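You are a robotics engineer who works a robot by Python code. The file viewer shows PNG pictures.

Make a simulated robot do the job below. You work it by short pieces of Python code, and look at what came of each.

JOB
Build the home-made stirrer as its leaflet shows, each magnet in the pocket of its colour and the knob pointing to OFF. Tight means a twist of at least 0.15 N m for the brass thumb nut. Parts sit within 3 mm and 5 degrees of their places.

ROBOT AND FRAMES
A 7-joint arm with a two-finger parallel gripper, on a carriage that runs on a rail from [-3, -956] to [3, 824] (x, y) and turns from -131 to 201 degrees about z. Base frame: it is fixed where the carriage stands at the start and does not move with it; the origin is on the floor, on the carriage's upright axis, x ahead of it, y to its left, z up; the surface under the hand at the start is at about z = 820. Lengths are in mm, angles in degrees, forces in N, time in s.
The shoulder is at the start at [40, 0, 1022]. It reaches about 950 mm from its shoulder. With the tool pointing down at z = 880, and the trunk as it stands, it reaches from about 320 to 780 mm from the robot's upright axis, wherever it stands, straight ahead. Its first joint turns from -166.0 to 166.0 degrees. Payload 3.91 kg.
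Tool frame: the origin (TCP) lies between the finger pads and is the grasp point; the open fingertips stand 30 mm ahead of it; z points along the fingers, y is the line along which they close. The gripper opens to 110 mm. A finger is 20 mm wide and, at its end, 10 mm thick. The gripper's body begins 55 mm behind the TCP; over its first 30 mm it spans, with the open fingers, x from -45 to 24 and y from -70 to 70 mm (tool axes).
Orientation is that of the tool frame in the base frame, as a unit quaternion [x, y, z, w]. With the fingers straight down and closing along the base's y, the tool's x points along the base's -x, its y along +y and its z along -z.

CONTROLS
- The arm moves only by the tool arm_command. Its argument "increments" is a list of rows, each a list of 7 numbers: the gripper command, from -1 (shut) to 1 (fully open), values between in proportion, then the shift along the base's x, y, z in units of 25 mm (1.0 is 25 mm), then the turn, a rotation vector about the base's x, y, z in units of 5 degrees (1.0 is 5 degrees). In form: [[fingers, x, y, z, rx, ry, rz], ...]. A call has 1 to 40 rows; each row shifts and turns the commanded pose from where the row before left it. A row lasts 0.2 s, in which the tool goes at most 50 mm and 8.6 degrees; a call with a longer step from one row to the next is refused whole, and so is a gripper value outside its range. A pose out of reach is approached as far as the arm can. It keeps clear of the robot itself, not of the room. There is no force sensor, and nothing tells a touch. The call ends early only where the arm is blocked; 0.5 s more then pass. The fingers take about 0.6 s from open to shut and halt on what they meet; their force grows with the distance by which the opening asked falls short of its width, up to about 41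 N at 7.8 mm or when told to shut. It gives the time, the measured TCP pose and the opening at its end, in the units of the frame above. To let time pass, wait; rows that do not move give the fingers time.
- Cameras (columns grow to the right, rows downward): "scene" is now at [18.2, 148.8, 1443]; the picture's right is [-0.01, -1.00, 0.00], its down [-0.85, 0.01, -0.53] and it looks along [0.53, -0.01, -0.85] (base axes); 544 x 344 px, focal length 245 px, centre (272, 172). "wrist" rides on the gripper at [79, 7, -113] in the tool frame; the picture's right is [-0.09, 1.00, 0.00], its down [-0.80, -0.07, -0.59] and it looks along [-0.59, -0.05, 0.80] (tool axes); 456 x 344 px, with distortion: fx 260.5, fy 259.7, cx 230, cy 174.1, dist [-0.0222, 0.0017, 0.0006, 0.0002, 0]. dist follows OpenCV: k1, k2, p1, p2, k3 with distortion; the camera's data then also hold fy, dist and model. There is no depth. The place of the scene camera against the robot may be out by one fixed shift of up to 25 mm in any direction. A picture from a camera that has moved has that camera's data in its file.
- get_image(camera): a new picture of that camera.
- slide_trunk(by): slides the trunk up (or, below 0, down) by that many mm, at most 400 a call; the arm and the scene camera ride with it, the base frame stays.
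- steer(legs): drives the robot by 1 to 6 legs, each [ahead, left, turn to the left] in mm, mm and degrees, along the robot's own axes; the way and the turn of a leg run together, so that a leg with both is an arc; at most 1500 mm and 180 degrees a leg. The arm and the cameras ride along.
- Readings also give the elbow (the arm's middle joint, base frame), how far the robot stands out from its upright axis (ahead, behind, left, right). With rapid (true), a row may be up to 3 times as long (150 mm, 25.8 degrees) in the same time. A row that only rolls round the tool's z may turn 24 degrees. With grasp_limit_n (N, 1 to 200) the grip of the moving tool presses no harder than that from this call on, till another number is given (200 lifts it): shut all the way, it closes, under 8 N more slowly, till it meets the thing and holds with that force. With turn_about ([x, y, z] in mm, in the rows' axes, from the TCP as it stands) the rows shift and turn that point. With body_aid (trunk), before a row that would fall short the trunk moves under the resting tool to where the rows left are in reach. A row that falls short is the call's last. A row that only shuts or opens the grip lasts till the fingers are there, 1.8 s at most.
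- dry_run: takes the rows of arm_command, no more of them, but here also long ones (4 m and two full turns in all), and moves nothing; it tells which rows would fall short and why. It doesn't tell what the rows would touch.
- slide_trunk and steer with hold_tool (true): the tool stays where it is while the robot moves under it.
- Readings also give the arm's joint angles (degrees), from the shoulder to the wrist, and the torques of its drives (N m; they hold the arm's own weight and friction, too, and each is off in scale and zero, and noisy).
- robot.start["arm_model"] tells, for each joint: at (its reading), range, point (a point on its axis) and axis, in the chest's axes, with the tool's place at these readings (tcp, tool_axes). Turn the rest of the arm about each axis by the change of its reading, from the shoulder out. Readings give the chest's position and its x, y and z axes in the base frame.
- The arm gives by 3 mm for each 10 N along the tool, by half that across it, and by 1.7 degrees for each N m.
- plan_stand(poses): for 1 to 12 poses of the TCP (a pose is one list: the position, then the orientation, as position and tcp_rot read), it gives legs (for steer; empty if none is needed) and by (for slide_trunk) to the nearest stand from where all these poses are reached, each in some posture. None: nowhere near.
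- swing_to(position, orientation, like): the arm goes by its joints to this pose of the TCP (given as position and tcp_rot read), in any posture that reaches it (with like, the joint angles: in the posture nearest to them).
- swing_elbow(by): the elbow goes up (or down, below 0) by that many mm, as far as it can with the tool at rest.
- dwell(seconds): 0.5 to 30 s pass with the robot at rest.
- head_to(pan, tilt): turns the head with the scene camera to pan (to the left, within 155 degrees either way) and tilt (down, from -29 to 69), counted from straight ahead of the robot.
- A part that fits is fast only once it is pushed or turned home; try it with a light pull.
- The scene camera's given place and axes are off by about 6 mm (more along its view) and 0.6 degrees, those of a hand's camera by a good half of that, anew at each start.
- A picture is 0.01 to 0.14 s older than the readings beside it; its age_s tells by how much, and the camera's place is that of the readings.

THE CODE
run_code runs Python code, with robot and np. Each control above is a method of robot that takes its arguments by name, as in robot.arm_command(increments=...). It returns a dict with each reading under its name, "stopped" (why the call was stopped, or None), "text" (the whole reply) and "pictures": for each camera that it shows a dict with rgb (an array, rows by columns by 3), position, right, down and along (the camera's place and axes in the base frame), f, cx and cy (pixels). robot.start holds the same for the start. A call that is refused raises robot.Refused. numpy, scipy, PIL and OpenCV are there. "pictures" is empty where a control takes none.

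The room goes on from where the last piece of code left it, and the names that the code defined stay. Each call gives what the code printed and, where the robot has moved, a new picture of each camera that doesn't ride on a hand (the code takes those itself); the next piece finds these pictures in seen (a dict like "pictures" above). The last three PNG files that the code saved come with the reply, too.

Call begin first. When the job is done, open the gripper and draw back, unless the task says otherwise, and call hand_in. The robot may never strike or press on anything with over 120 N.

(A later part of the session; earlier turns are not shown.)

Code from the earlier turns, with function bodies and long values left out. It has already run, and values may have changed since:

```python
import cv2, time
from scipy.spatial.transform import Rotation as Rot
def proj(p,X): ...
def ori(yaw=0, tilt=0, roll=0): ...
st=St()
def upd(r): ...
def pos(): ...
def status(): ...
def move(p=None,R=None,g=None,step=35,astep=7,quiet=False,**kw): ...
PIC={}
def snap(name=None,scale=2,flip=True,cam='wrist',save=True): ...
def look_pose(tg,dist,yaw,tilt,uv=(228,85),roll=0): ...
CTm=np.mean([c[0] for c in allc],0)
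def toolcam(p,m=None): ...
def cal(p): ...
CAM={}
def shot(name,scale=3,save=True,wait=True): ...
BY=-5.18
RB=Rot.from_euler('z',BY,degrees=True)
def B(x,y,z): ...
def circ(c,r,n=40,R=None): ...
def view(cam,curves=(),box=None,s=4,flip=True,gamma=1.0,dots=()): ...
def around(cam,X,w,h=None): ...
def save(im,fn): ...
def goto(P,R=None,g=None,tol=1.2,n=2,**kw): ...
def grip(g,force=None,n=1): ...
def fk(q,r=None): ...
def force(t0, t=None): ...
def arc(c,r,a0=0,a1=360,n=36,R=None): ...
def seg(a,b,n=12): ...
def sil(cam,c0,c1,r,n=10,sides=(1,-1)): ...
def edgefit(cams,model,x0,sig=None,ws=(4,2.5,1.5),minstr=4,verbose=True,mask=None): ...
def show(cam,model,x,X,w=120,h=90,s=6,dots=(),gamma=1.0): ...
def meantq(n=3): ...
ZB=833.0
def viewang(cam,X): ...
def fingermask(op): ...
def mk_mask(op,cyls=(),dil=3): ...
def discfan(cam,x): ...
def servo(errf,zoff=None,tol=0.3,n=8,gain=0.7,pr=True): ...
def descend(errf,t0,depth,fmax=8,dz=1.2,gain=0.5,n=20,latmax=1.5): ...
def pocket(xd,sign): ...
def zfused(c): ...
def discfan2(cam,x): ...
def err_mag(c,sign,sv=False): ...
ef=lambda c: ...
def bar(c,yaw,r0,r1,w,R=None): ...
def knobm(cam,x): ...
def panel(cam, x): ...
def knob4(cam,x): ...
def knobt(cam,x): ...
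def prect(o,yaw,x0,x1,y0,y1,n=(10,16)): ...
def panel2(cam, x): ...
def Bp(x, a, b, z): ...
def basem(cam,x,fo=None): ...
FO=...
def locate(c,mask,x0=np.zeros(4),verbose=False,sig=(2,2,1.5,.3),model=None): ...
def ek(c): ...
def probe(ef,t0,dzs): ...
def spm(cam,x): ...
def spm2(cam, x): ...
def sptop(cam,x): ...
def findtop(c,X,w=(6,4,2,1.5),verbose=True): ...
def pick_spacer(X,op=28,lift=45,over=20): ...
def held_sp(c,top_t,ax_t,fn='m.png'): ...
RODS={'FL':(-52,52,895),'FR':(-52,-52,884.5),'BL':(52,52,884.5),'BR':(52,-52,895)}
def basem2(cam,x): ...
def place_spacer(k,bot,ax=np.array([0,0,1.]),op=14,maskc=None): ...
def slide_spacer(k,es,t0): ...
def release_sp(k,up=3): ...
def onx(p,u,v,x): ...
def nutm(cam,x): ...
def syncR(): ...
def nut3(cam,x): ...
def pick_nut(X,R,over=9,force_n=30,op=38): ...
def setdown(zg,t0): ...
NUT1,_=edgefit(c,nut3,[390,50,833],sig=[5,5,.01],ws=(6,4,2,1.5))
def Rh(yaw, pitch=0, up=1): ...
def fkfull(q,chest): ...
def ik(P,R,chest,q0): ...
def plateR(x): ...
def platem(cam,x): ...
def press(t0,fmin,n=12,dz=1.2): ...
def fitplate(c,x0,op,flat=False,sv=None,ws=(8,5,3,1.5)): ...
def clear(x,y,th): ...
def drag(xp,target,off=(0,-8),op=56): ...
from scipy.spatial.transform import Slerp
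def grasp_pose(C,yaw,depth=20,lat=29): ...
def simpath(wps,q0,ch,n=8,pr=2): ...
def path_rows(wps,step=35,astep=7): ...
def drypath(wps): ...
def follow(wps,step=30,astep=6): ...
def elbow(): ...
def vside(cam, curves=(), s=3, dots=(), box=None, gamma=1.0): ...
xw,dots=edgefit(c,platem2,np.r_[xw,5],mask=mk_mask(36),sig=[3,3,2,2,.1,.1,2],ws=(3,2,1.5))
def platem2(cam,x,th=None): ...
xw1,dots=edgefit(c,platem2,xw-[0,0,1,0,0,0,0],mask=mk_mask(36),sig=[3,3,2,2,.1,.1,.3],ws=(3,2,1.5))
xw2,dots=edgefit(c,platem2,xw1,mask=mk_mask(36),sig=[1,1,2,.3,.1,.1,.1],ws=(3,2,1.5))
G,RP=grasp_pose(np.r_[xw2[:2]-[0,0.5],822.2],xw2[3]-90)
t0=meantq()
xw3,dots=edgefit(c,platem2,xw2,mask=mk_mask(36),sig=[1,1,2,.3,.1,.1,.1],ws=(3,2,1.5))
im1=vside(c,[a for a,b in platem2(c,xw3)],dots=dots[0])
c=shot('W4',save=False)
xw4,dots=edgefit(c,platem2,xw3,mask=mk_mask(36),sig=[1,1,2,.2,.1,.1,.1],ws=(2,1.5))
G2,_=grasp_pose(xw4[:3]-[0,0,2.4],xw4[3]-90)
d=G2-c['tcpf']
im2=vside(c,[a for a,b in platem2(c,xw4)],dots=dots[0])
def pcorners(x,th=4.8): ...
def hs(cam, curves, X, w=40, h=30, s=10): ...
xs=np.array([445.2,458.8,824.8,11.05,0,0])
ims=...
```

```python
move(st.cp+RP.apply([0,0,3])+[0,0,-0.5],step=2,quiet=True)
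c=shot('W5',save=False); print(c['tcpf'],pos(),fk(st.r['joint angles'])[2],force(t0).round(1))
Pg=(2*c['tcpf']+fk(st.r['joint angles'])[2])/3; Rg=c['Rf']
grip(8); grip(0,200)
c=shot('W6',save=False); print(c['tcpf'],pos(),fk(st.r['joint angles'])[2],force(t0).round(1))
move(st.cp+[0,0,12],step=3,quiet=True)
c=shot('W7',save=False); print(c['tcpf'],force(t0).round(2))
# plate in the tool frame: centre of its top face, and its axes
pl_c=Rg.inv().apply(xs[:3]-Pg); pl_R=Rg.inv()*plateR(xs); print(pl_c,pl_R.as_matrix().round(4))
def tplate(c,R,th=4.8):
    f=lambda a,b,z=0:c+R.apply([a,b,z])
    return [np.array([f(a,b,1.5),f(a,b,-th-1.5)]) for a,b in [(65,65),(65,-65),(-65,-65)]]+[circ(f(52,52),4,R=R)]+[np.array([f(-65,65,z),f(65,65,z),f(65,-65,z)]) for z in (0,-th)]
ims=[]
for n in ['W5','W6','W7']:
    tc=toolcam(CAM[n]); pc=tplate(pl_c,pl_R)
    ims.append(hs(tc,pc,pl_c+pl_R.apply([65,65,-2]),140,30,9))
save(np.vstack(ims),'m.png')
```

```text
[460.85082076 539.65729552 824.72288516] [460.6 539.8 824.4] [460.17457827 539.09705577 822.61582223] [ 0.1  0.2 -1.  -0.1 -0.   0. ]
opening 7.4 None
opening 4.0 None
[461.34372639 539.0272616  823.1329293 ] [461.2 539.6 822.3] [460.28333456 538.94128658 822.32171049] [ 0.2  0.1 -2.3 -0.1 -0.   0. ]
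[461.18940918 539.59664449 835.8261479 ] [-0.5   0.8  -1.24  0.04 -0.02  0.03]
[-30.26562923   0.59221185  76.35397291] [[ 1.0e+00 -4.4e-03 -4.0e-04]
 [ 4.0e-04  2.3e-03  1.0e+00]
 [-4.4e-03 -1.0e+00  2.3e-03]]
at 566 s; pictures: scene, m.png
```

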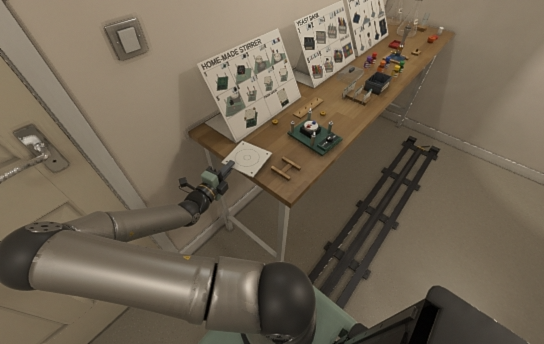

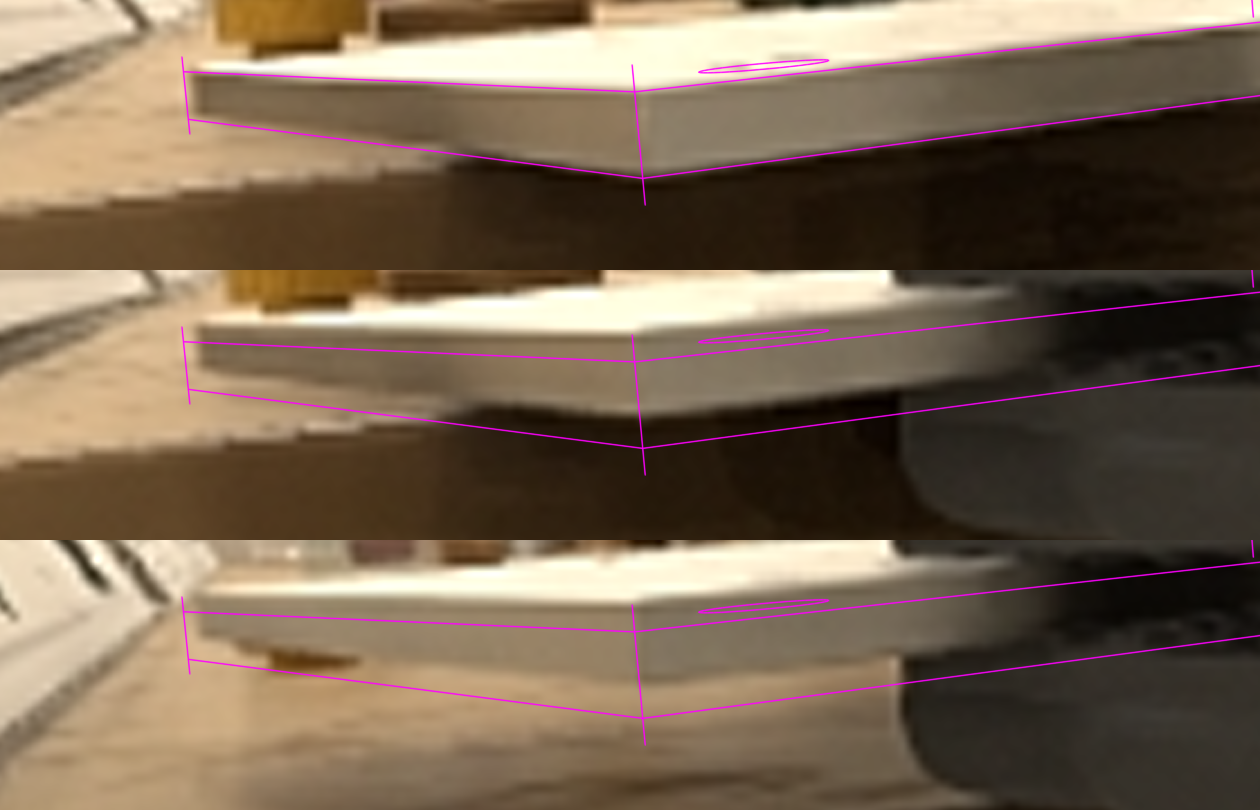

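```python
pl_c=np.array([-30.5,2.4,76.35]); pl_R=Rot.from_euler('y',0.1,degrees=True)*Rot.from_matrix([[1,0,0],[0,0,1],[0,-1,0.]])
print(pl_R.as_matrix().round(4))
def tool_for_plate(C,yaw,pitch=0):
    # plate axes: its +y points back to the hand
    Rp=Rot.from_euler('z',yaw,degrees=True)*Rot.from_euler('y',pitch,degrees=True)*Rot.from_euler('z',90,degrees=True)
    R=Rp*pl_R.inv(); return np.array(C)-R.apply(pl_c),R
P0_,R0_=st.cp+[0,0,110],st.cR
P1_,R1_=tool_for_plate(B(0,0,948),BY); print(P1_,(R1_*Rh(BY).inv()).as_rotvec(degrees=True))
move(P0_,step=12,quiet=True); print(elbow(),st.r['joint angles'])
sl=Slerp([0,1],Rot.concatenate([R0_,R1_]))
drypath([(P1_,R1_),(P1_-[0,0,65],R1_)])
for t in np.linspace(0,1,9)[1:7]:
    r=move(P0_+(P1_-P0_)*t,sl(t),step=14,astep=3.5,quiet=True); print(round(t,2),pos(),'elbow',elbow(),st.r['joint angles'])
    if r['stopped'] or elbow()[2]<1020: break
```

```text
[[ 1.     -0.0017  0.    ]
 [ 0.      0.      1.    ]
 [-0.0017 -1.      0.    ]]
[283.98066389 230.39654156 945.6       ] [-0.  -0.  -0.1]
[ 315.2  986.  1188.3] [-42.4, 60.7, -56.4, 129.2, 89.7, -43.2, 85.9]
7 every row is in reach
0.12 [437.5 500.4 947.5] elbow [ 333.   965.1 1185.9] [-37.6, 61.8, -58.7, 136.8, 60.2, -45.4, 112.5]
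0.25 [416.  461.5 945.8] elbow [ 361.3  899.5 1188.7] [-26.6, 61.1, -57.8, 141.7, 36.5, -59.8, 129.5]
0.38 [394.  424.2 944.6] elbow [ 384.8  834.  1177.8] [-14.1, 63.1, -59.2, 143.2, 18.5, -76.3, 139.1]
0.5 [371.3 386.2 945.7] elbow [ 402.3  759.8 1151.1] [-2.0, 67.4, -63.1, 141.0, 4.3, -92.4, 145.6]
0.62 [351.4 346.7 945. ] elbow [ 394.1  679.8 1131.4] [10.2, 70.8, -65.6, 134.7, -6.8, -105.4, 148.0]
0.75 [329.7 309.9 945.1] elbow [ 363.7  602.2 1139.2] [23.5, 69.8, -63.6, 125.7, -19.6, -114.5, 143.5]
at 576 s; pictures: scene
```

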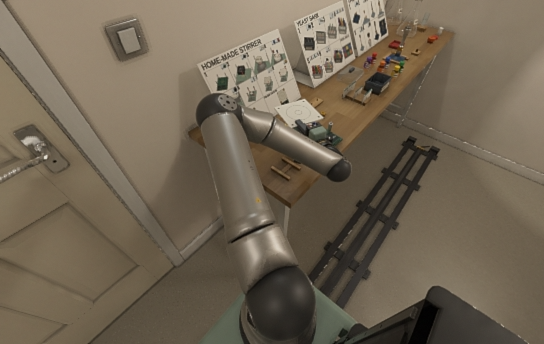

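```python
r=upd(robot.swing_elbow(by=90)); print(r['stopped'],r['elbow'],r['joint angles'],r['position'])
for t in (0.875,1.0):
    r=move(P0_+(P1_-P0_)*t,sl(t),step=14,astep=3.5,quiet=True); print(round(t,2),pos(),'elbow',elbow(),st.r['joint angles'])
    if r['stopped']: break
r=upd(robot.swing_elbow(by=60)); print(r['stopped'],r['elbow'],r['joint angles'],r['position'])
upd(robot.head_to(pan=-68,tilt=40))
c=shot('X0',save=False); print(c['tcpf'],P1_,(c['Rf']*R1_.inv()).as_rotvec(degrees=True))
save(vside(c,[a for a,b in basem2(c,np.zeros(4))]),'X0.png')
```

```text
None [283.6, 565.2, 1231.5] [37.4, 52.6, -44.8, 125.7, -36.7, -103.8, 123.1] [330.2, 309.9, 945.4]
0.88 [306.7 270.  946.9] elbow [ 236.3  517.3 1226.9] [49.3, 53.5, -40.9, 114.0, -51.0, -105.4, 124.0]
1.0 [284.3 231.  947.4] elbow [ 192.5  477.2 1207.5] [60.2, 56.5, -35.7, 100.1, -62.7, -107.1, 126.8]
None [116.5, 468.2, 1235.1] [75.0, 50.7, -15.0, 100.2, -74.7, -94.1, 121.6] [284.7, 231.2, 947.4]
[284.93246775 231.06426269 948.06052788] [283.98066389 230.39654156 945.6       ] [-0.11443707  0.16510912 -0.12750039]
at 583 s; pictures: scene, X0.png
```

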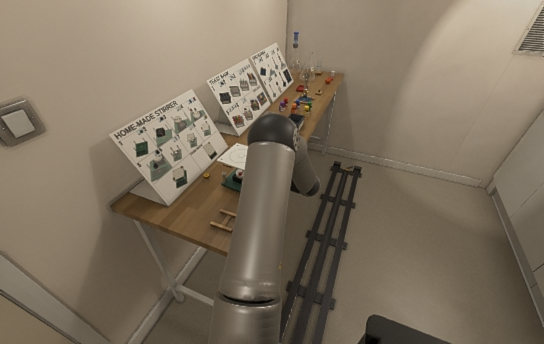

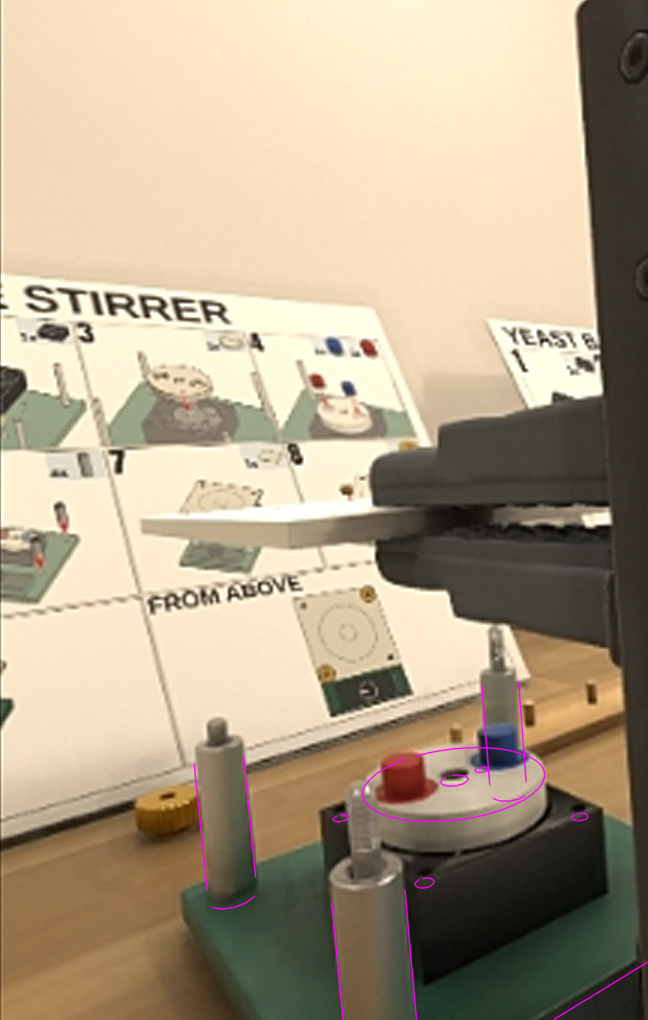

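```python
ZS=878.7
def sidem(cam,x):
    m=[]
    for k in ('FL','BL','BR'):
        a,b,zt=RODS[k]
        m+=sil(cam,Bp(x,a,b,ZS+2.5),Bp(x,a,b,zt-1.5),3,n=8 if zt>890 else 3)
        m+=sil(cam,Bp(x,a,b,(ZB+4) if k!='BR' else 868),Bp(x,a,b,ZS-2),7,n=6 if k!='BR' else 3)
        v=viewang(cam,Bp(x,a,b,ZS)); m.append(arc(Bp(x,a,b,ZS-.3),7,v-70,v+70,6))
    f=Bp(x,FO[0],FO[1],869); v=viewang(cam,f)
    m+=[arc(f,26,v-70,v+70,12),arc(f,26,v+100,v+260,10)]
    fp=lambda a,b,z:Bp(x,FO[0]+a,FO[1]+b,z)
    m+=[seg(fp(30,30,838),fp(30,30,856),6),seg(fp(-30,-30,836),fp(-30,-30,856),6),seg(fp(-30,-27,833),fp(-30,27,833),8)]
    return m
def hmask(c):
    base=mk_mask(5,dil=2)
    tc=toolcam(c); m=np.zeros((344,456),np.uint8)
    P=np.array([pl_c+pl_R.apply([a,b,z]) for a in(-65,65) for b in (-65,65) for z in (0,-5)])
    cv2.fillConvexPoly(m,cv2.convexHull(np.round(proj(tc,P)).astype(np.int32)),1); m=cv2.dilate(m,np.ones((5,5),np.uint8))
    return lambda uv:base(uv)&(m[np.clip(np.round(uv[:,1]).astype(int),0,343),np.clip(np.round(uv[:,0]).astype(int),0,455)]==0)
HM=hmask(c)
def side_loc(c,x0=np.zeros(4),sv=None,verbose=True):
    x,dots=edgefit(c,sidem,x0,sig=(1.2,1.2,2,.15),mask=HM,ws=(4,2.5,1.5),minstr=4,verbose=verbose)
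    if sv: save(vside(c,[a for a,b in sidem(c,x)],s=5,dots=dots[0],box=(40,30,290,200)),sv)
    return x
xb0=side_loc(c,np.array([0,0,1.,0]),'X0.png')
def holes_err(c,x):
    out={}
    for k,(a,b,zt) in RODS.items():
        h=c['tcpf']+c['Rf'].apply(pl_c+pl_R.apply([b,-a,-4.8])); out[k]=Bp(x,a,b,895)-h
    return out
E=holes_err(c,xb0); print({k:v.round(2) for k,v in E.items()})
e=np.mean(list(E.values()),0)
move(st.cp+[e[0],e[1],e[2]+22],step=8,quiet=True)
c=shot('X1',save=False); xb1=side_loc(c,xb0,'X1.png'); E=holes_err(c,xb1); print({k:v.round(2) for k,v in E.items()}); print(c['tcpf'],st.r['joint angles'],elbow())
```

```text
fit [ 2.59 -1.47  0.76  0.06] n 94 of 128 med 0.27
{'FL': array([  1.55,  -2.12, -49.78]), 'FR': array([  1.88,  -2.15, -50.02]), 'BL': array([  1.58,  -1.79, -49.51]), 'BR': array([  1.91,  -1.82, -49.74])}
fit [ 0.58 -0.18  1.73 -0.1 ] n 69 of 128 med 0.17
{'FL': array([ -2.57,   0.45, -19.72]), 'FR': array([ -2.49,   0.44, -20.04]), 'BL': array([ -2.57,   0.54, -19.4 ]), 'BR': array([ -2.48,   0.53, -19.73])}
[287.186008   229.92075864 918.98614072] [75.2, 54.3, -14.4, 98.7, -74.0, -94.3, 119.5] [ 120.   457.3 1215.4]
at 584 s; pictures: scene, X0.png, X1.png
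```

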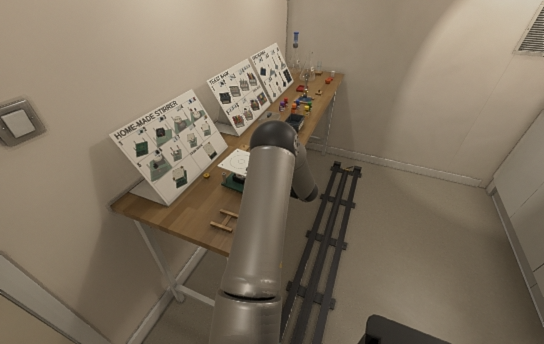

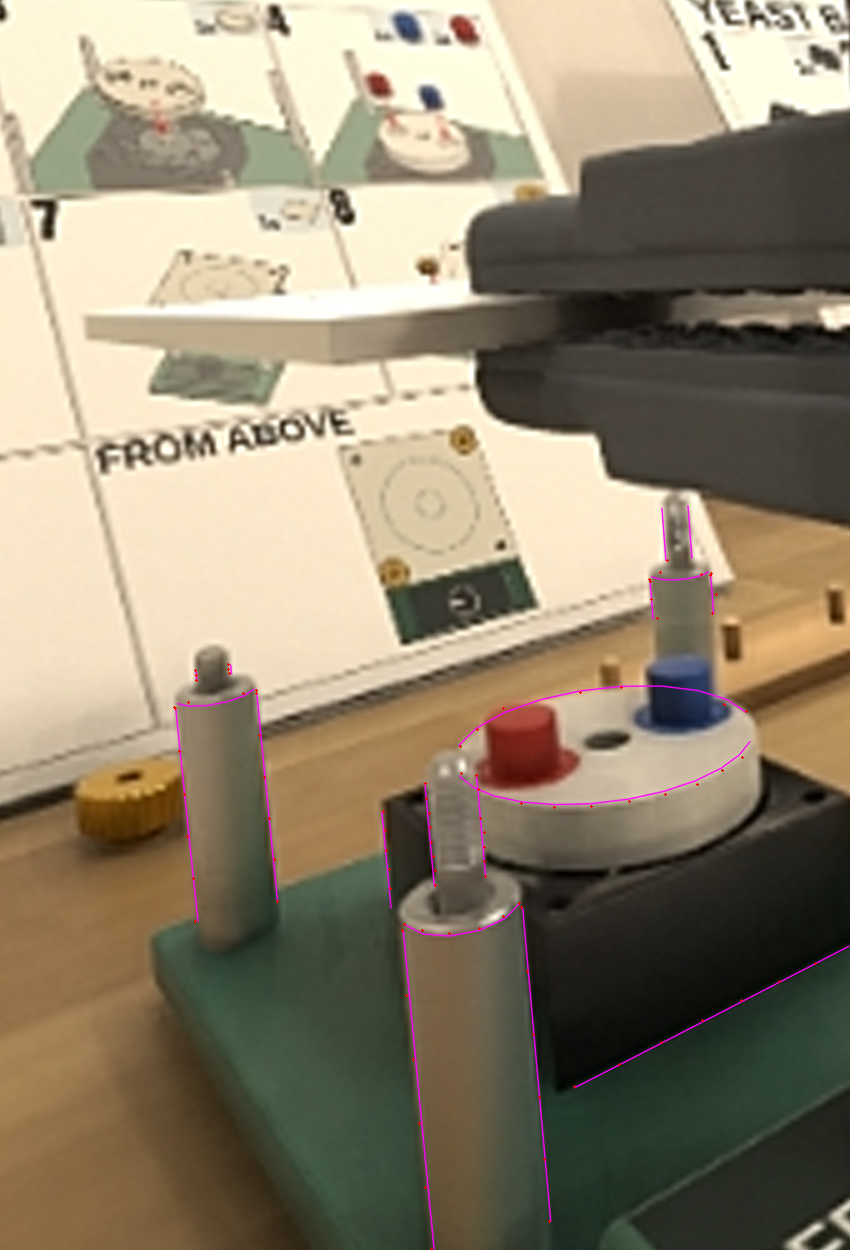

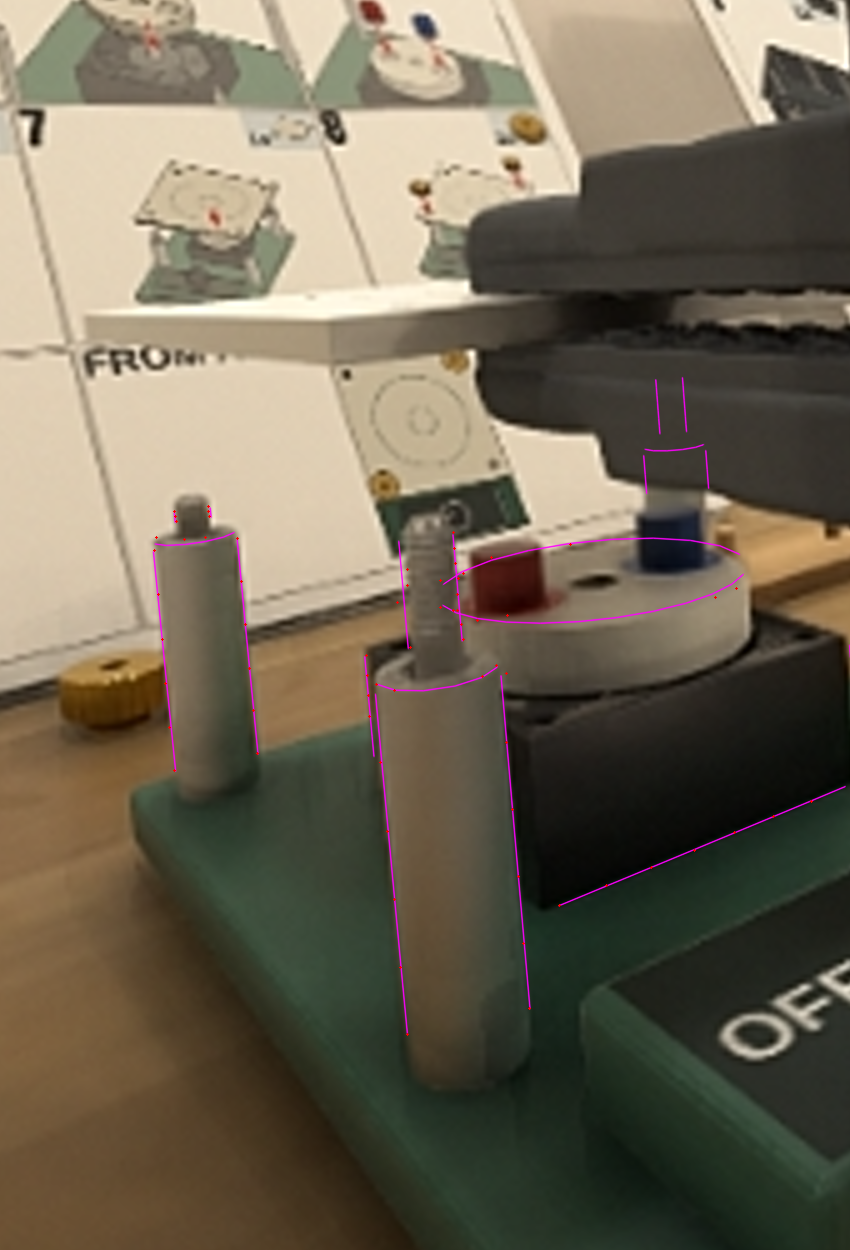

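```python
def avgshot(name,n=4):
    c=shot(name,save=False); ims=[c['rgb'].astype(float)]+[snap(save=False)['rgb'].astype(float) for _ in range(n-1)]
    c=dict(c); c['rgb']=np.mean(ims,0).round().astype(np.uint8); CAM[name]=c; return c
def side_loc(c,sv=None,verbose=True):
    f=fk(st.r['joint angles'])[2]; sh=(c['tcpf']-f)/3   # a third of the way to the joint reading
    x,dots=edgefit(c,sidem,np.array([1.5+sh[0],sh[1],1.2,0]),sig=(.12,.6,2,.05),mask=HM,ws=(3,2,1.5),minstr=4,verbose=verbose)
    if sv:
        hl=[(np.array([c['tcpf']+c['Rf'].apply(pl_c+pl_R.apply([b,-a,z])) for z in (0,-14)]),1) for k,(a,b,zt) in RODS.items() if k!='FR']
        save(vside(c,[a for a,b in sidem(c,x)]+hl,s=6,dots=dots[0],box=(90,20,280,190)),sv)
    return x
def eplate(c,sv=None):
    x=side_loc(c,sv,verbose=sv is not None); E=holes_err(c,x); e=(E['FL']+E['BR'])/2; e[2]-=0; return e
e=eplate(c); print(e)
move(st.cp+[e[0],e[1],e[2]+5],step=5,quiet=True)
c=avgshot('X2'); e=eplate(c,'X2.png'); print(e,c['tcpf'],fk(st.r['joint angles'])[2],(c['Rf']*R1_.inv()).as_rotvec(degrees=True))
```

```text
[ -1.80295205   0.20881337 -20.1207595 ]
fit [-0.93  1.    2.2  -0.31] n 62 of 128 med 0.23
[-1.26856668  0.55404538 -3.36413919] [284.40106629 230.99439096 903.09281939] [284.40130425 230.96805462 902.10485761] [-0.12268345  0.16060401 -0.11477059]
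at 586 s; pictures: scene, X2.png
```

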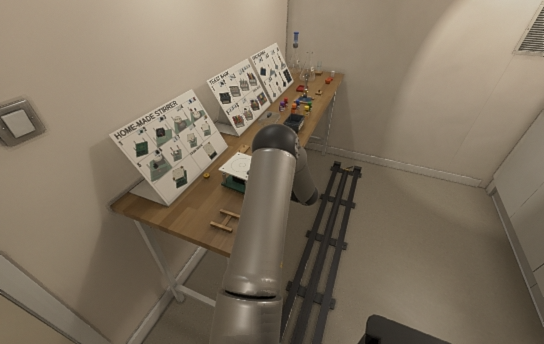

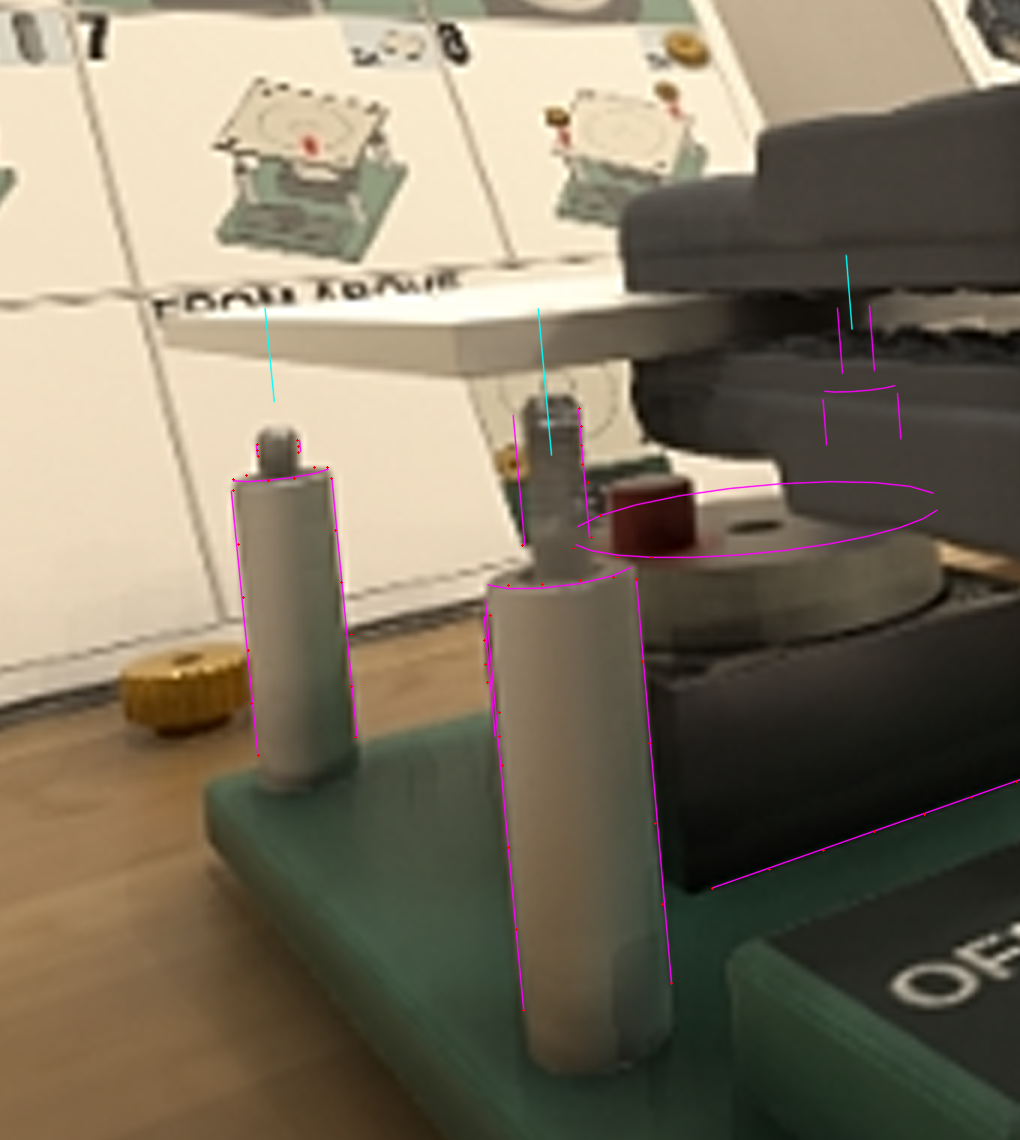

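```python
t0=meantq(); ref=np.array([284.7,230.5])
def tcp3(c): return (2*c['tcpf']+fk(st.r['joint angles'])[2])/3
move(st.cp+[0.3,-0.4,-1.5],quiet=True,step=1.5)
for i in range(9):
    c=cal(snap(save=False)); p=tcp3(c); F=force(t0); print(st.cp[2].round(1),p.round(1),F.round(2))
    if F[2]>3.5 or np.linalg.norm(F[:2])>5 or p[2]<892.5: break
    move(st.cp+np.r_[0.3*(ref-p[:2]),-1.3],quiet=True,step=1.5)
c=avgshot('X3'); e=eplate(c,'X3.png'); print(e)
```

```text
901.2 [284.6 229.9 900.7] [ 0.15 -0.22  0.57  0.05  0.13  0.05]
899.9 [284.4 229.7 899.4] [ 0.09  0.61  0.   -0.05  0.01 -0.04]
898.6 [284.4 229.6 899.4] [ 0.4   0.44  0.89  0.04  0.15 -0.06]
897.3 [285.5 230.3 897.6] [-0.02  0.09 -0.91 -0.04 -0.16 -0.06]
896.0 [285.6 229.7 894.7] [1.55 0.56 1.55 0.03 0.12 0.03]
894.7 [285.1 230.3 894. ] [ 3.25 -1.87  0.45 -0.02 -0.11  0.23]
893.4 [285.5 230.9 893.3] [ 2.39 -0.17  0.13 -0.03 -0.15  0.2 ]
892.1 [285.2 230.5 891.7] [ 2.61  0.66  0.68 -0.06 -0.01 -0.02]
fit [ 1.49 -0.34  1.79 -0.02] n 52 of 128 med 0.17
[ 0.19198607 -0.69067275  7.13550945]
at 592 s; pictures: scene, X3.png
```

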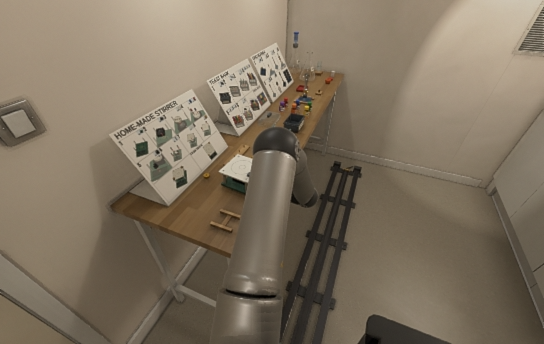

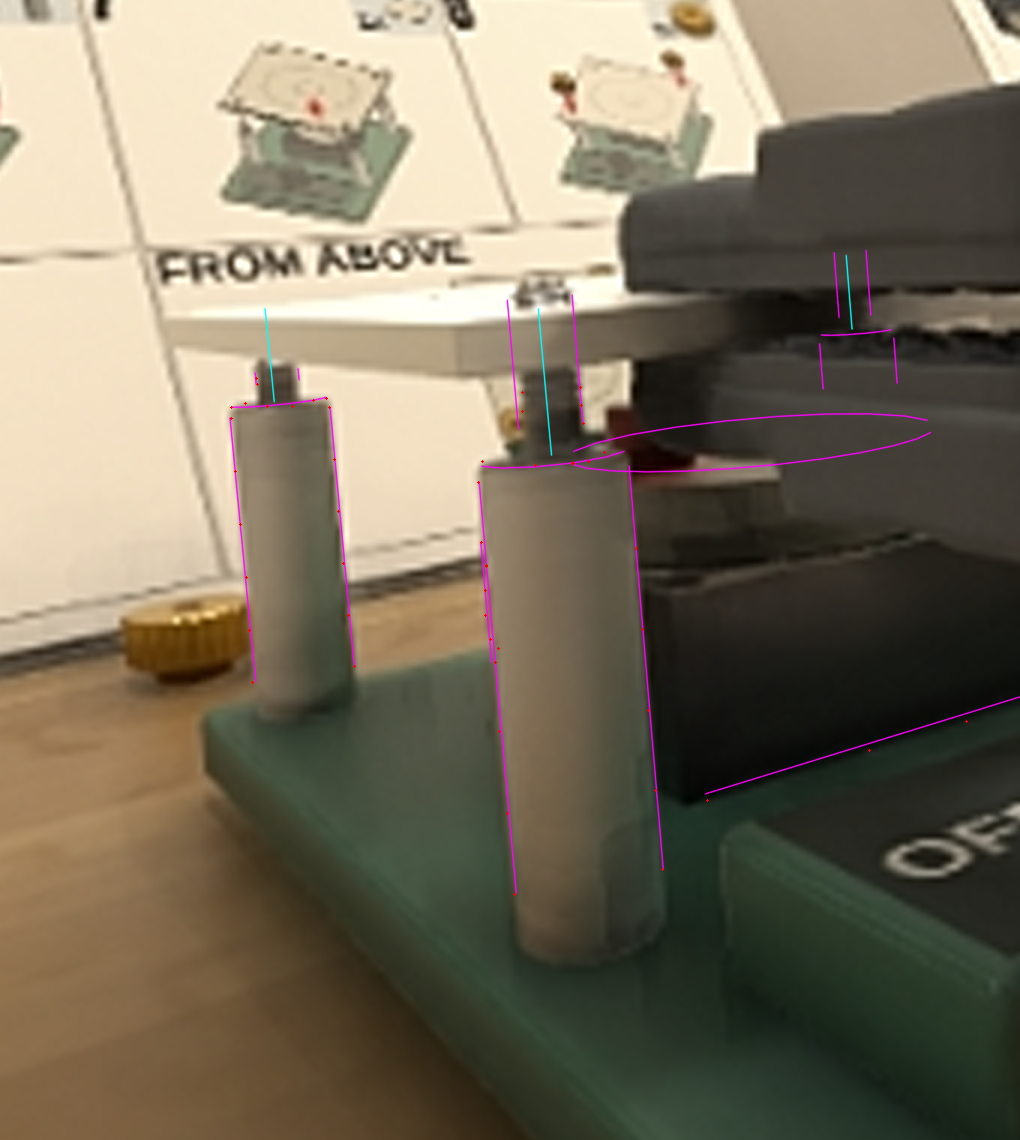

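```python
for i in range(14):
    c=cal(snap(save=False)); p=tcp3(c); F=force(t0); print(st.cp[2].round(1),p.round(1),F.round(2))
    if F[2]>3.5 or np.linalg.norm(F[:2])>7 or p[2]<880.5: break
    move(st.cp+np.r_[np.clip(0.12*F[:2],-.4,.4),-1.2],quiet=True,step=1.5)
c=avgshot('X4'); e=eplate(c,'X4.png'); print(e)
```

```text
892.1 [285.1 230.5 891.5] [ 2.59  0.21  0.55 -0.06 -0.09  0.07]
890.9 [285.  230.3 891. ] [ 3.52 -0.68  1.82 -0.    0.1   0.08]
889.7 [285.1 230.8 889.7] [ 1.58 -0.62 -0.3   0.02 -0.11  0.16]
888.5 [285.6 230.7 888.3] [ 0.97 -0.14 -0.46 -0.02 -0.05 -0.01]
887.3 [286.  231.3 887.3] [ 2.13 -4.79  0.32  0.03 -0.02  0.18]
886.1 [285.3 230.3 886.6] [ 1.48 -2.96  1.66  0.01  0.1   0.05]
884.9 [285.9 230.6 885.1] [ 0.61 -0.97 -0.89 -0.06 -0.16  0.17]
883.7 [285.9 230.8 884.6] [ 0.46 -1.   -0.36  0.04  0.02  0.14]
882.5 [285.6 230.7 882.7] [ 0.05  0.39  0.78  0.04  0.06 -0.03]
881.3 [285.5 230.9 882.4] [ 0.25  0.29  3.61  0.04 -0.03 -0.03]
fit [ 1.43 -0.22  1.16 -0.02] n 32 of 128 med 0.11
[ 0.05868444 -0.63400924 15.70375133]
at 596 s; pictures: scene, X4.png
```

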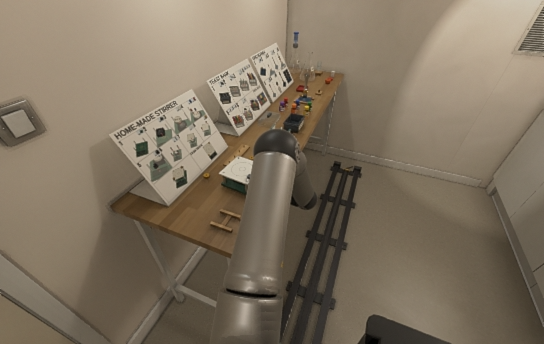

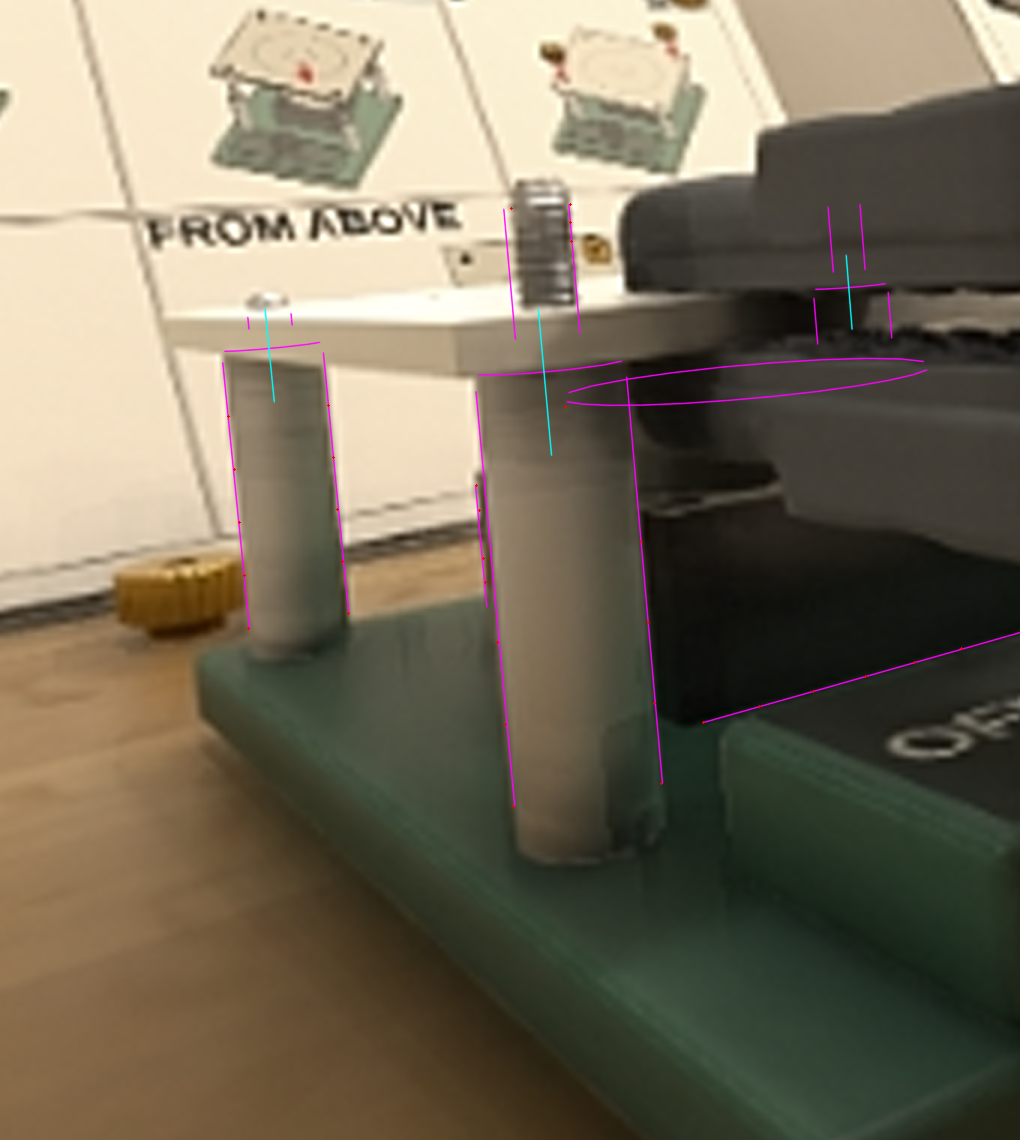

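```python
move(st.cp+[0,0,1.0],quiet=True)
grip(16); print(force(t0).round(1))
back=RB.apply([-1,0,0])
drypath([(st.cp+back*70,st.cR),(st.cp+back*70+[0,0,120],st.cR)])
for i in range(4):
    move(st.cp+back*9,step=4,quiet=True); F=force(t0); print(pos(),F.round(1))
    if np.linalg.norm(F[:3])>7: break
c=avgshot('X5'); save(vside(c,[],s=4,box=(90,0,330,200)),'X5.png')
```

```text
opening 16.5 None
[-0.4 -0.7  0.7 -0.  -0.1  0.1]
3 every row is in reach
[277.2 230.4 883.4] [ 0.6 -0.9  0.6 -0.  -0.1  0.1]
[265.8 231.8 881.9] [ 0.3 -0.8  0.6 -0.1 -0.1  0. ]
[258.6 233.1 881.3] [ 0.4  0.1  1.6 -0.1 -0.  -0. ]
[248.7 231.9 882.7] [ 0.2 -0.3  1.5 -0.1  0.  -0.1]
at 602 s; pictures: scene, X5.png
```

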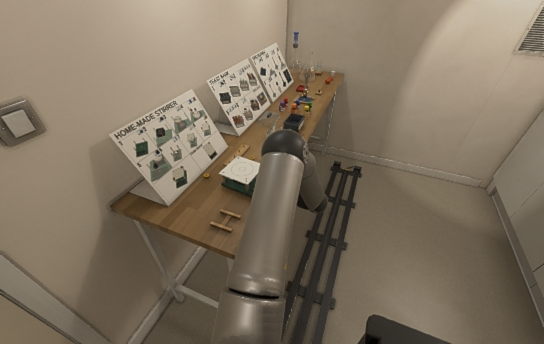

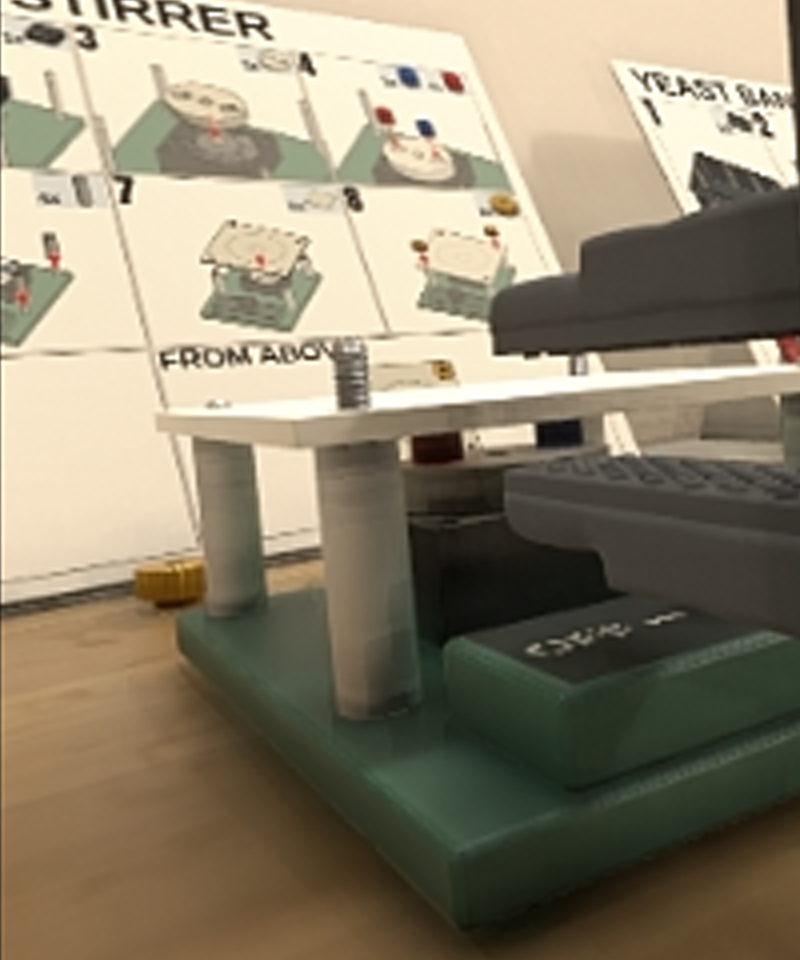

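```python
move(st.cp+back*25,step=10,quiet=True)
move(st.cp+[0,0,160],step=20); print(elbow())
ch=np.array(st.r['chest position']); q1=np.array(st.r['joint angles'])
PV=np.array([340,430,1060.])
q2,e,pts=ik(PV,ori(0,0),ch,[50,15,0,100,0,65,-45]); print(q2.round(0),e)
for t in np.linspace(0,1,9):
    p,R,pts=fkfull(q1+(q2-q1)*t,ch); print(round(t,2),'tcp',p.round(0),'wrist',pts[5].round(0),'cam',(p+R.apply(CTm)).round(0),'elbow',pts[3].round(0))
```

```text
t 604.6 pos [224.5, 236.7, 1043.1] rpy [ 90.     0.   -95.16] open 16.5 stop None q [78.7, 39.5, -18.7, 102.5, -80.7, -97.5, 130.3]
[  86.   510.4 1292.3]
[ 50.  12.   1. 103.  -0.  65. -49.] 0.00019136286413323555
0.0 tcp [ 221.  236. 1043.] wrist [  17.  256. 1043.] cam [ 116.  325. 1049.] elbow [  84.  511. 1291.]
0.12 tcp [ 256.  184. 1050.] wrist [  66.  258. 1070.] cam [ 175.  294. 1034.] elbow [  98.  530. 1307.]
0.25 tcp [ 275.  146. 1060.] wrist [ 113.  266. 1097.] cam [ 212.  264. 1028.] elbow [ 109.  551. 1321.]
0.38 tcp [ 283.  128. 1066.] wrist [ 159.  280. 1125.] cam [ 228.  250. 1031.] elbow [ 118.  573. 1335.]
0.5 tcp [ 287.  137. 1064.] wrist [ 203.  300. 1154.] cam [ 233.  262. 1043.] elbow [ 124.  596. 1347.]
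0.62 tcp [ 295.  173. 1055.] wrist [ 243.  326. 1182.] cam [ 235.  297. 1065.] elbow [ 126.  619. 1358.]
0.75 tcp [ 308.  237. 1045.] wrist [ 280.  356. 1210.] cam [ 240.  346. 1097.] elbow [ 126.  643. 1368.]
0.88 tcp [ 325.  325. 1044.] wrist [ 312.  391. 1238.] cam [ 249.  395. 1136.] elbow [ 123.  666. 1377.]
1.0 tcp [ 340.  430. 1060.] wrist [ 340.  430. 1265.] cam [ 262.  437. 1173.] elbow [ 117.  689. 1385.]
at 605 s; pictures: scene
```

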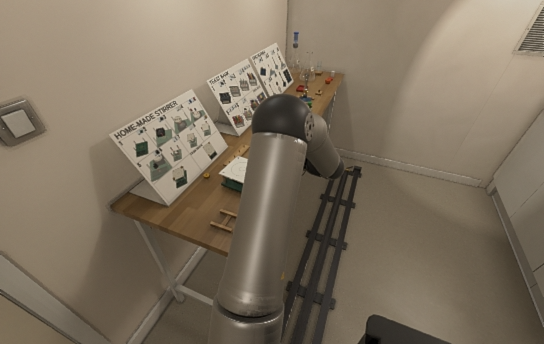

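```python
r=upd(robot.swing_to(position=[float(v) for v in PV],orientation=[0.,1.,0.,0.],like=[float(v) for v in q2])); status()
st.cp=pos(); syncR()
goto([420,400,1040],ori(0,0))
r=upd(robot.steer(legs=[[0,-780,0]],hold_tool=True)); print(r['text'])
st.cp=pos(); syncR()
upd(robot.head_to(pan=0,tilt=58))
goto([350,195,985],ori(BY,0),g=110)
c=shot('Y0',save=False)
xq,dots=edgefit(c,platem,[357.4,193,883.7,BY,0,0],mask=mk_mask(110),sig=[3,3,3,2,1,1],ws=(4,2.5,1.5))
save(view(c,[a for a,b in platem(c,xq)],s=3),'Y0.png')
```

```text
t 609.0 pos [339.4, 430.8, 1058.6] rpy [ 0.11 -0.    0.23] open 16.5 stop None q [51.7, 12.0, 2.2, 103.4, -0.5, 64.7, -49.2]
at [ 419.8  400.3 1041.2] err [-0.2  0.3  1.2] rerr [-0.22 -0.03 -0.36] open 16.5 q [47.5, 23.6, 2.8, 89.8, -1.4, 66.4, -43.6]
time: 627.2
position: [417.7, 395.5, 1039.7]
tcp_rot: [0.002, 1.0, -0.002, 0.0]
opening: 16.5
joint angles: [-23.7, 30.0, 32.9, 85.1, -17.0, 70.0, 59.7]
joint torques: [0.81, -18.0, 3.52, -8.03, -0.12, 0.02, 0.14]
elbow: [229.3, 99.7, 1334.1]
trunk travel left (down, up): [-467.0, 123.0]
robot x, y, heading: [0.2, -9.1, 0.7]
stands out: [475.0, 209.0, 1045.0, 1158.0]
chest position: [-0.5, -8.0, 1022.5]
chest axes: [[1.0, 0.0099, 0.0], [-0.0099, 1.0, -0.0001], [0.0, 0.0001, 1.0]]
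head pan, tilt: [-68.0, 40.0]
at [349.  195.3 985.7] err [-1.   0.3  0.7] rerr [ 0.24 -0.1  -0.05] open 110.0 q [-4.1, 6.0, 30.2, 125.6, -3.7, 49.0, 42.4]
fit [ 3.5764e+02  1.9326e+02  8.8455e+02 -5.6500e+00  3.0000e-02 -2.0000e-01] n 98 of 104 med 0.15
at 632 s; pictures: scene, Y0.png
```

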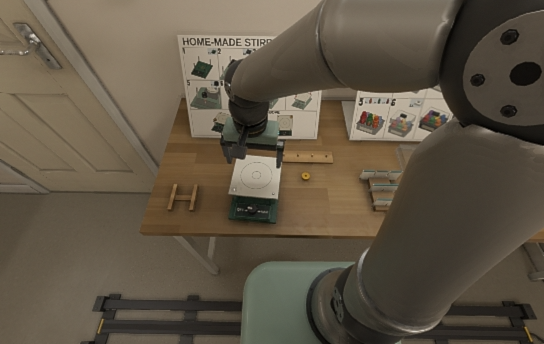

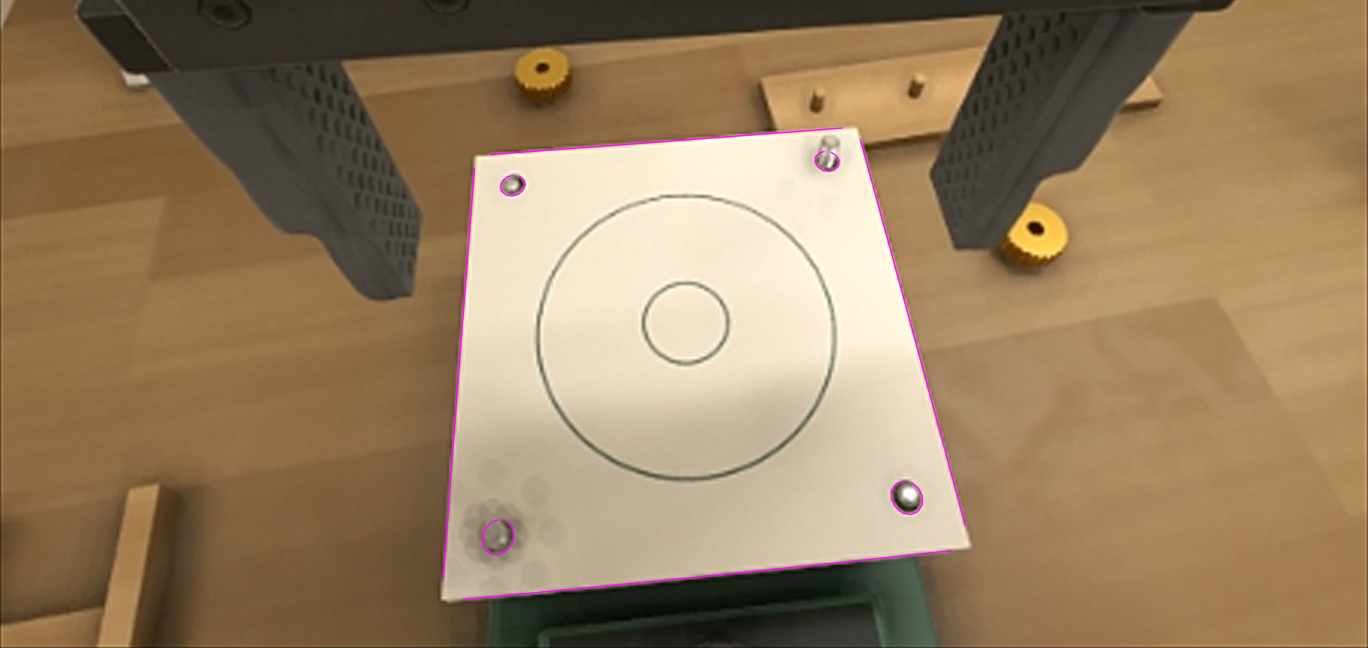

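```python
PQ=xq.copy(); PQ[4:]=0
def fitq(c,op,cyls=(),verbose=True,x0=None):
    return edgefit(c,platem,PQ if x0 is None else x0,mask=mk_mask(op,cyls),sig=[2,2,2,1,.1,.1],ws=(4,2.5,1.5),verbose=verbose)[0]
VQ={}
for k in ('FL','BR'):
    a,b,_=RODS[k]; X=B(a,b,895)
    for yaw in ((-5,85) if k=='FL' else (85,175)):
        P,R=look_pose(X,175,yaw,0,(228,110))
        move(P,R,g=90,quiet=True); n='Q%s%d'%(k,yaw); c=avgshot(n,2); VQ[n]=fitq(c,90); print(n,P.round(0),st.r['joint angles'])
def rodm(n):
    x=VQ[n]; R=plateR(x)
    def m(cam,y):
        o=x[:3]+R.apply([y[0],y[1],0]); v=viewang(cam,o)
        return sil(cam,o+[0,0,2.5],o+[0,0,y[2]-1],y[3],n=6)+[arc(o+[0,0,y[2]-.3],y[3]-.3,v+100,v+260,8)]
    return m
RQ={}; ims=[]
for k in ('FL','BR'):
    ns=[n for n in VQ if k in n]
    for n in ns: CAM[n]['name']=n
    y,dots=edgefit([CAM[n] for n in ns],lambda cam,y:rodm(cam['name'])(cam,y),[*RODS[k][:2],11,2.8],sig=[1,1,1,.3],ws=(2.5,2,1.5)); RQ[k]=y
    for n,d in zip(ns,dots): ims.append(show(CAM[n],rodm(n),y,B(*RODS[k][:2],890),34,34,10,d))
save(np.hstack(ims),'m.png')
```

```text
fit [ 3.5729e+02  1.9251e+02  8.8346e+02 -5.5900e+00  2.0000e-02  0.0000e+00] n 45 of 104 med 0.12
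QFL-5 [321. 249. 943.] [-13.2, 12.6, 32.4, 126.5, -9.8, 43.2, 57.7]
fit [ 3.5667e+02  1.9369e+02  8.8419e+02 -5.6500e+00 -1.0000e-02 -0.0000e+00] n 48 of 104 med 0.09
QFL85 [311. 261. 943.] [1.1, 16.3, 51.0, 126.4, -18.0, 44.5, -22.7]
fit [ 3.5734e+02  1.9149e+02  8.8434e+02 -5.7000e+00 -0.0000e+00  1.0000e-02] n 43 of 104 med 0.1
QBR85 [405. 148. 943.] [19.3, 18.1, 47.9, 124.0, -18.8, 45.2, -43.7]
fit [ 3.5729e+02  1.9278e+02  8.8367e+02 -5.5700e+00 -2.0000e-02  0.0000e+00] n 40 of 104 med 0.12
QBR175 [393. 137. 943.] [37.8, 25.9, 70.6, 126.6, -33.1, 49.2, -120.5]
fit [-52.37  51.73  10.3    3.23] n 34 of 40 med 0.15
fit [ 52.71 -51.65  12.25   2.91] n 32 of 40 med 0.18
at 643 s; pictures: scene, m.png
```

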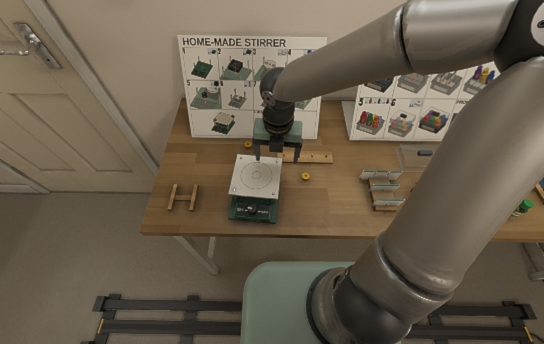

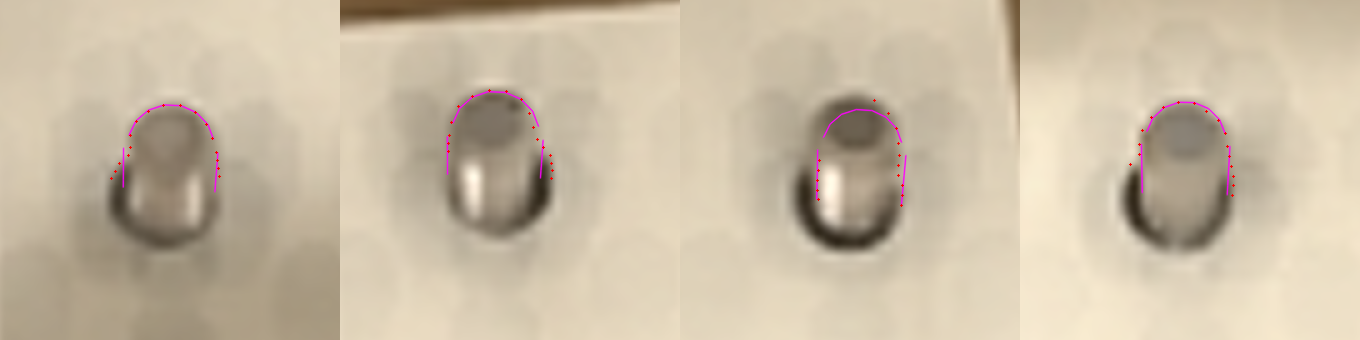

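```python
RQ={'FL':np.array([-52.3,51.65,11.3]),'BR':np.array([52.5,-51.55,11.3])}
move([390,49,950],ori(90,0),g=40,quiet=True)
goto([389.7,49.4,885],step=15); c=shot('Z0',save=False)
xn,_=edgefit([CAM['Z0'],CAM['U2']],nut3,NUT1,sig=[3,3,3],ws=(5,3,2,1.5))
def nutt(cam,x): return [arc(x[:3],11.9,125,235,14),arc(x[:3],11.9,-55,55,14),arc(x[:3],3,n=14)]
def held_nut(zt):
    c=shot('Z1',save=False); tc=toolcam(c)
    x,dots=edgefit(tc,nutt,[0,0,zt],sig=[3,3,.01],ws=(4,3,2,1.5),minstr=3)
    cv=[a for a,b in nutt(tc,x)]+[(circ(x+[0,0,10],11.9),1)]
    save(np.hstack([view(tc,cv,around(tc,[0,0,26],70,60),s=9,dots=dots[0]),view(tc,[],around(tc,[0,0,26],70,60),s=9)]),'m.png'); return x
zg=pick_nut([xn[0],xn[1],833],ori(90,0),over=9,force_n=25); print(zg)
nut_t=held_nut(zg-833)
```

```text
at [389.4  50.2 885.4] err [-0.3  0.8  0.4] rerr [0.   0.15 0.04] open 40.6 q [31.3, 20.5, 45.1, 133.6, -26.0, 34.5, -55.7]
fit [389.41  49.25 833.12] n 84 of 84 med 0.26
fit [389.23  49.18 833.  ] n 42 of 42 med 0.16
fit [389.27  49.46 833.  ] n 42 of 42 med 0.27
[  0.65   2.02 -11.83]
opening 22.5 None
854.158904469838
fit [-0.38 -0.03 21.16] n 41 of 42 med 0.27
at 655 s; pictures: scene, m.png
```

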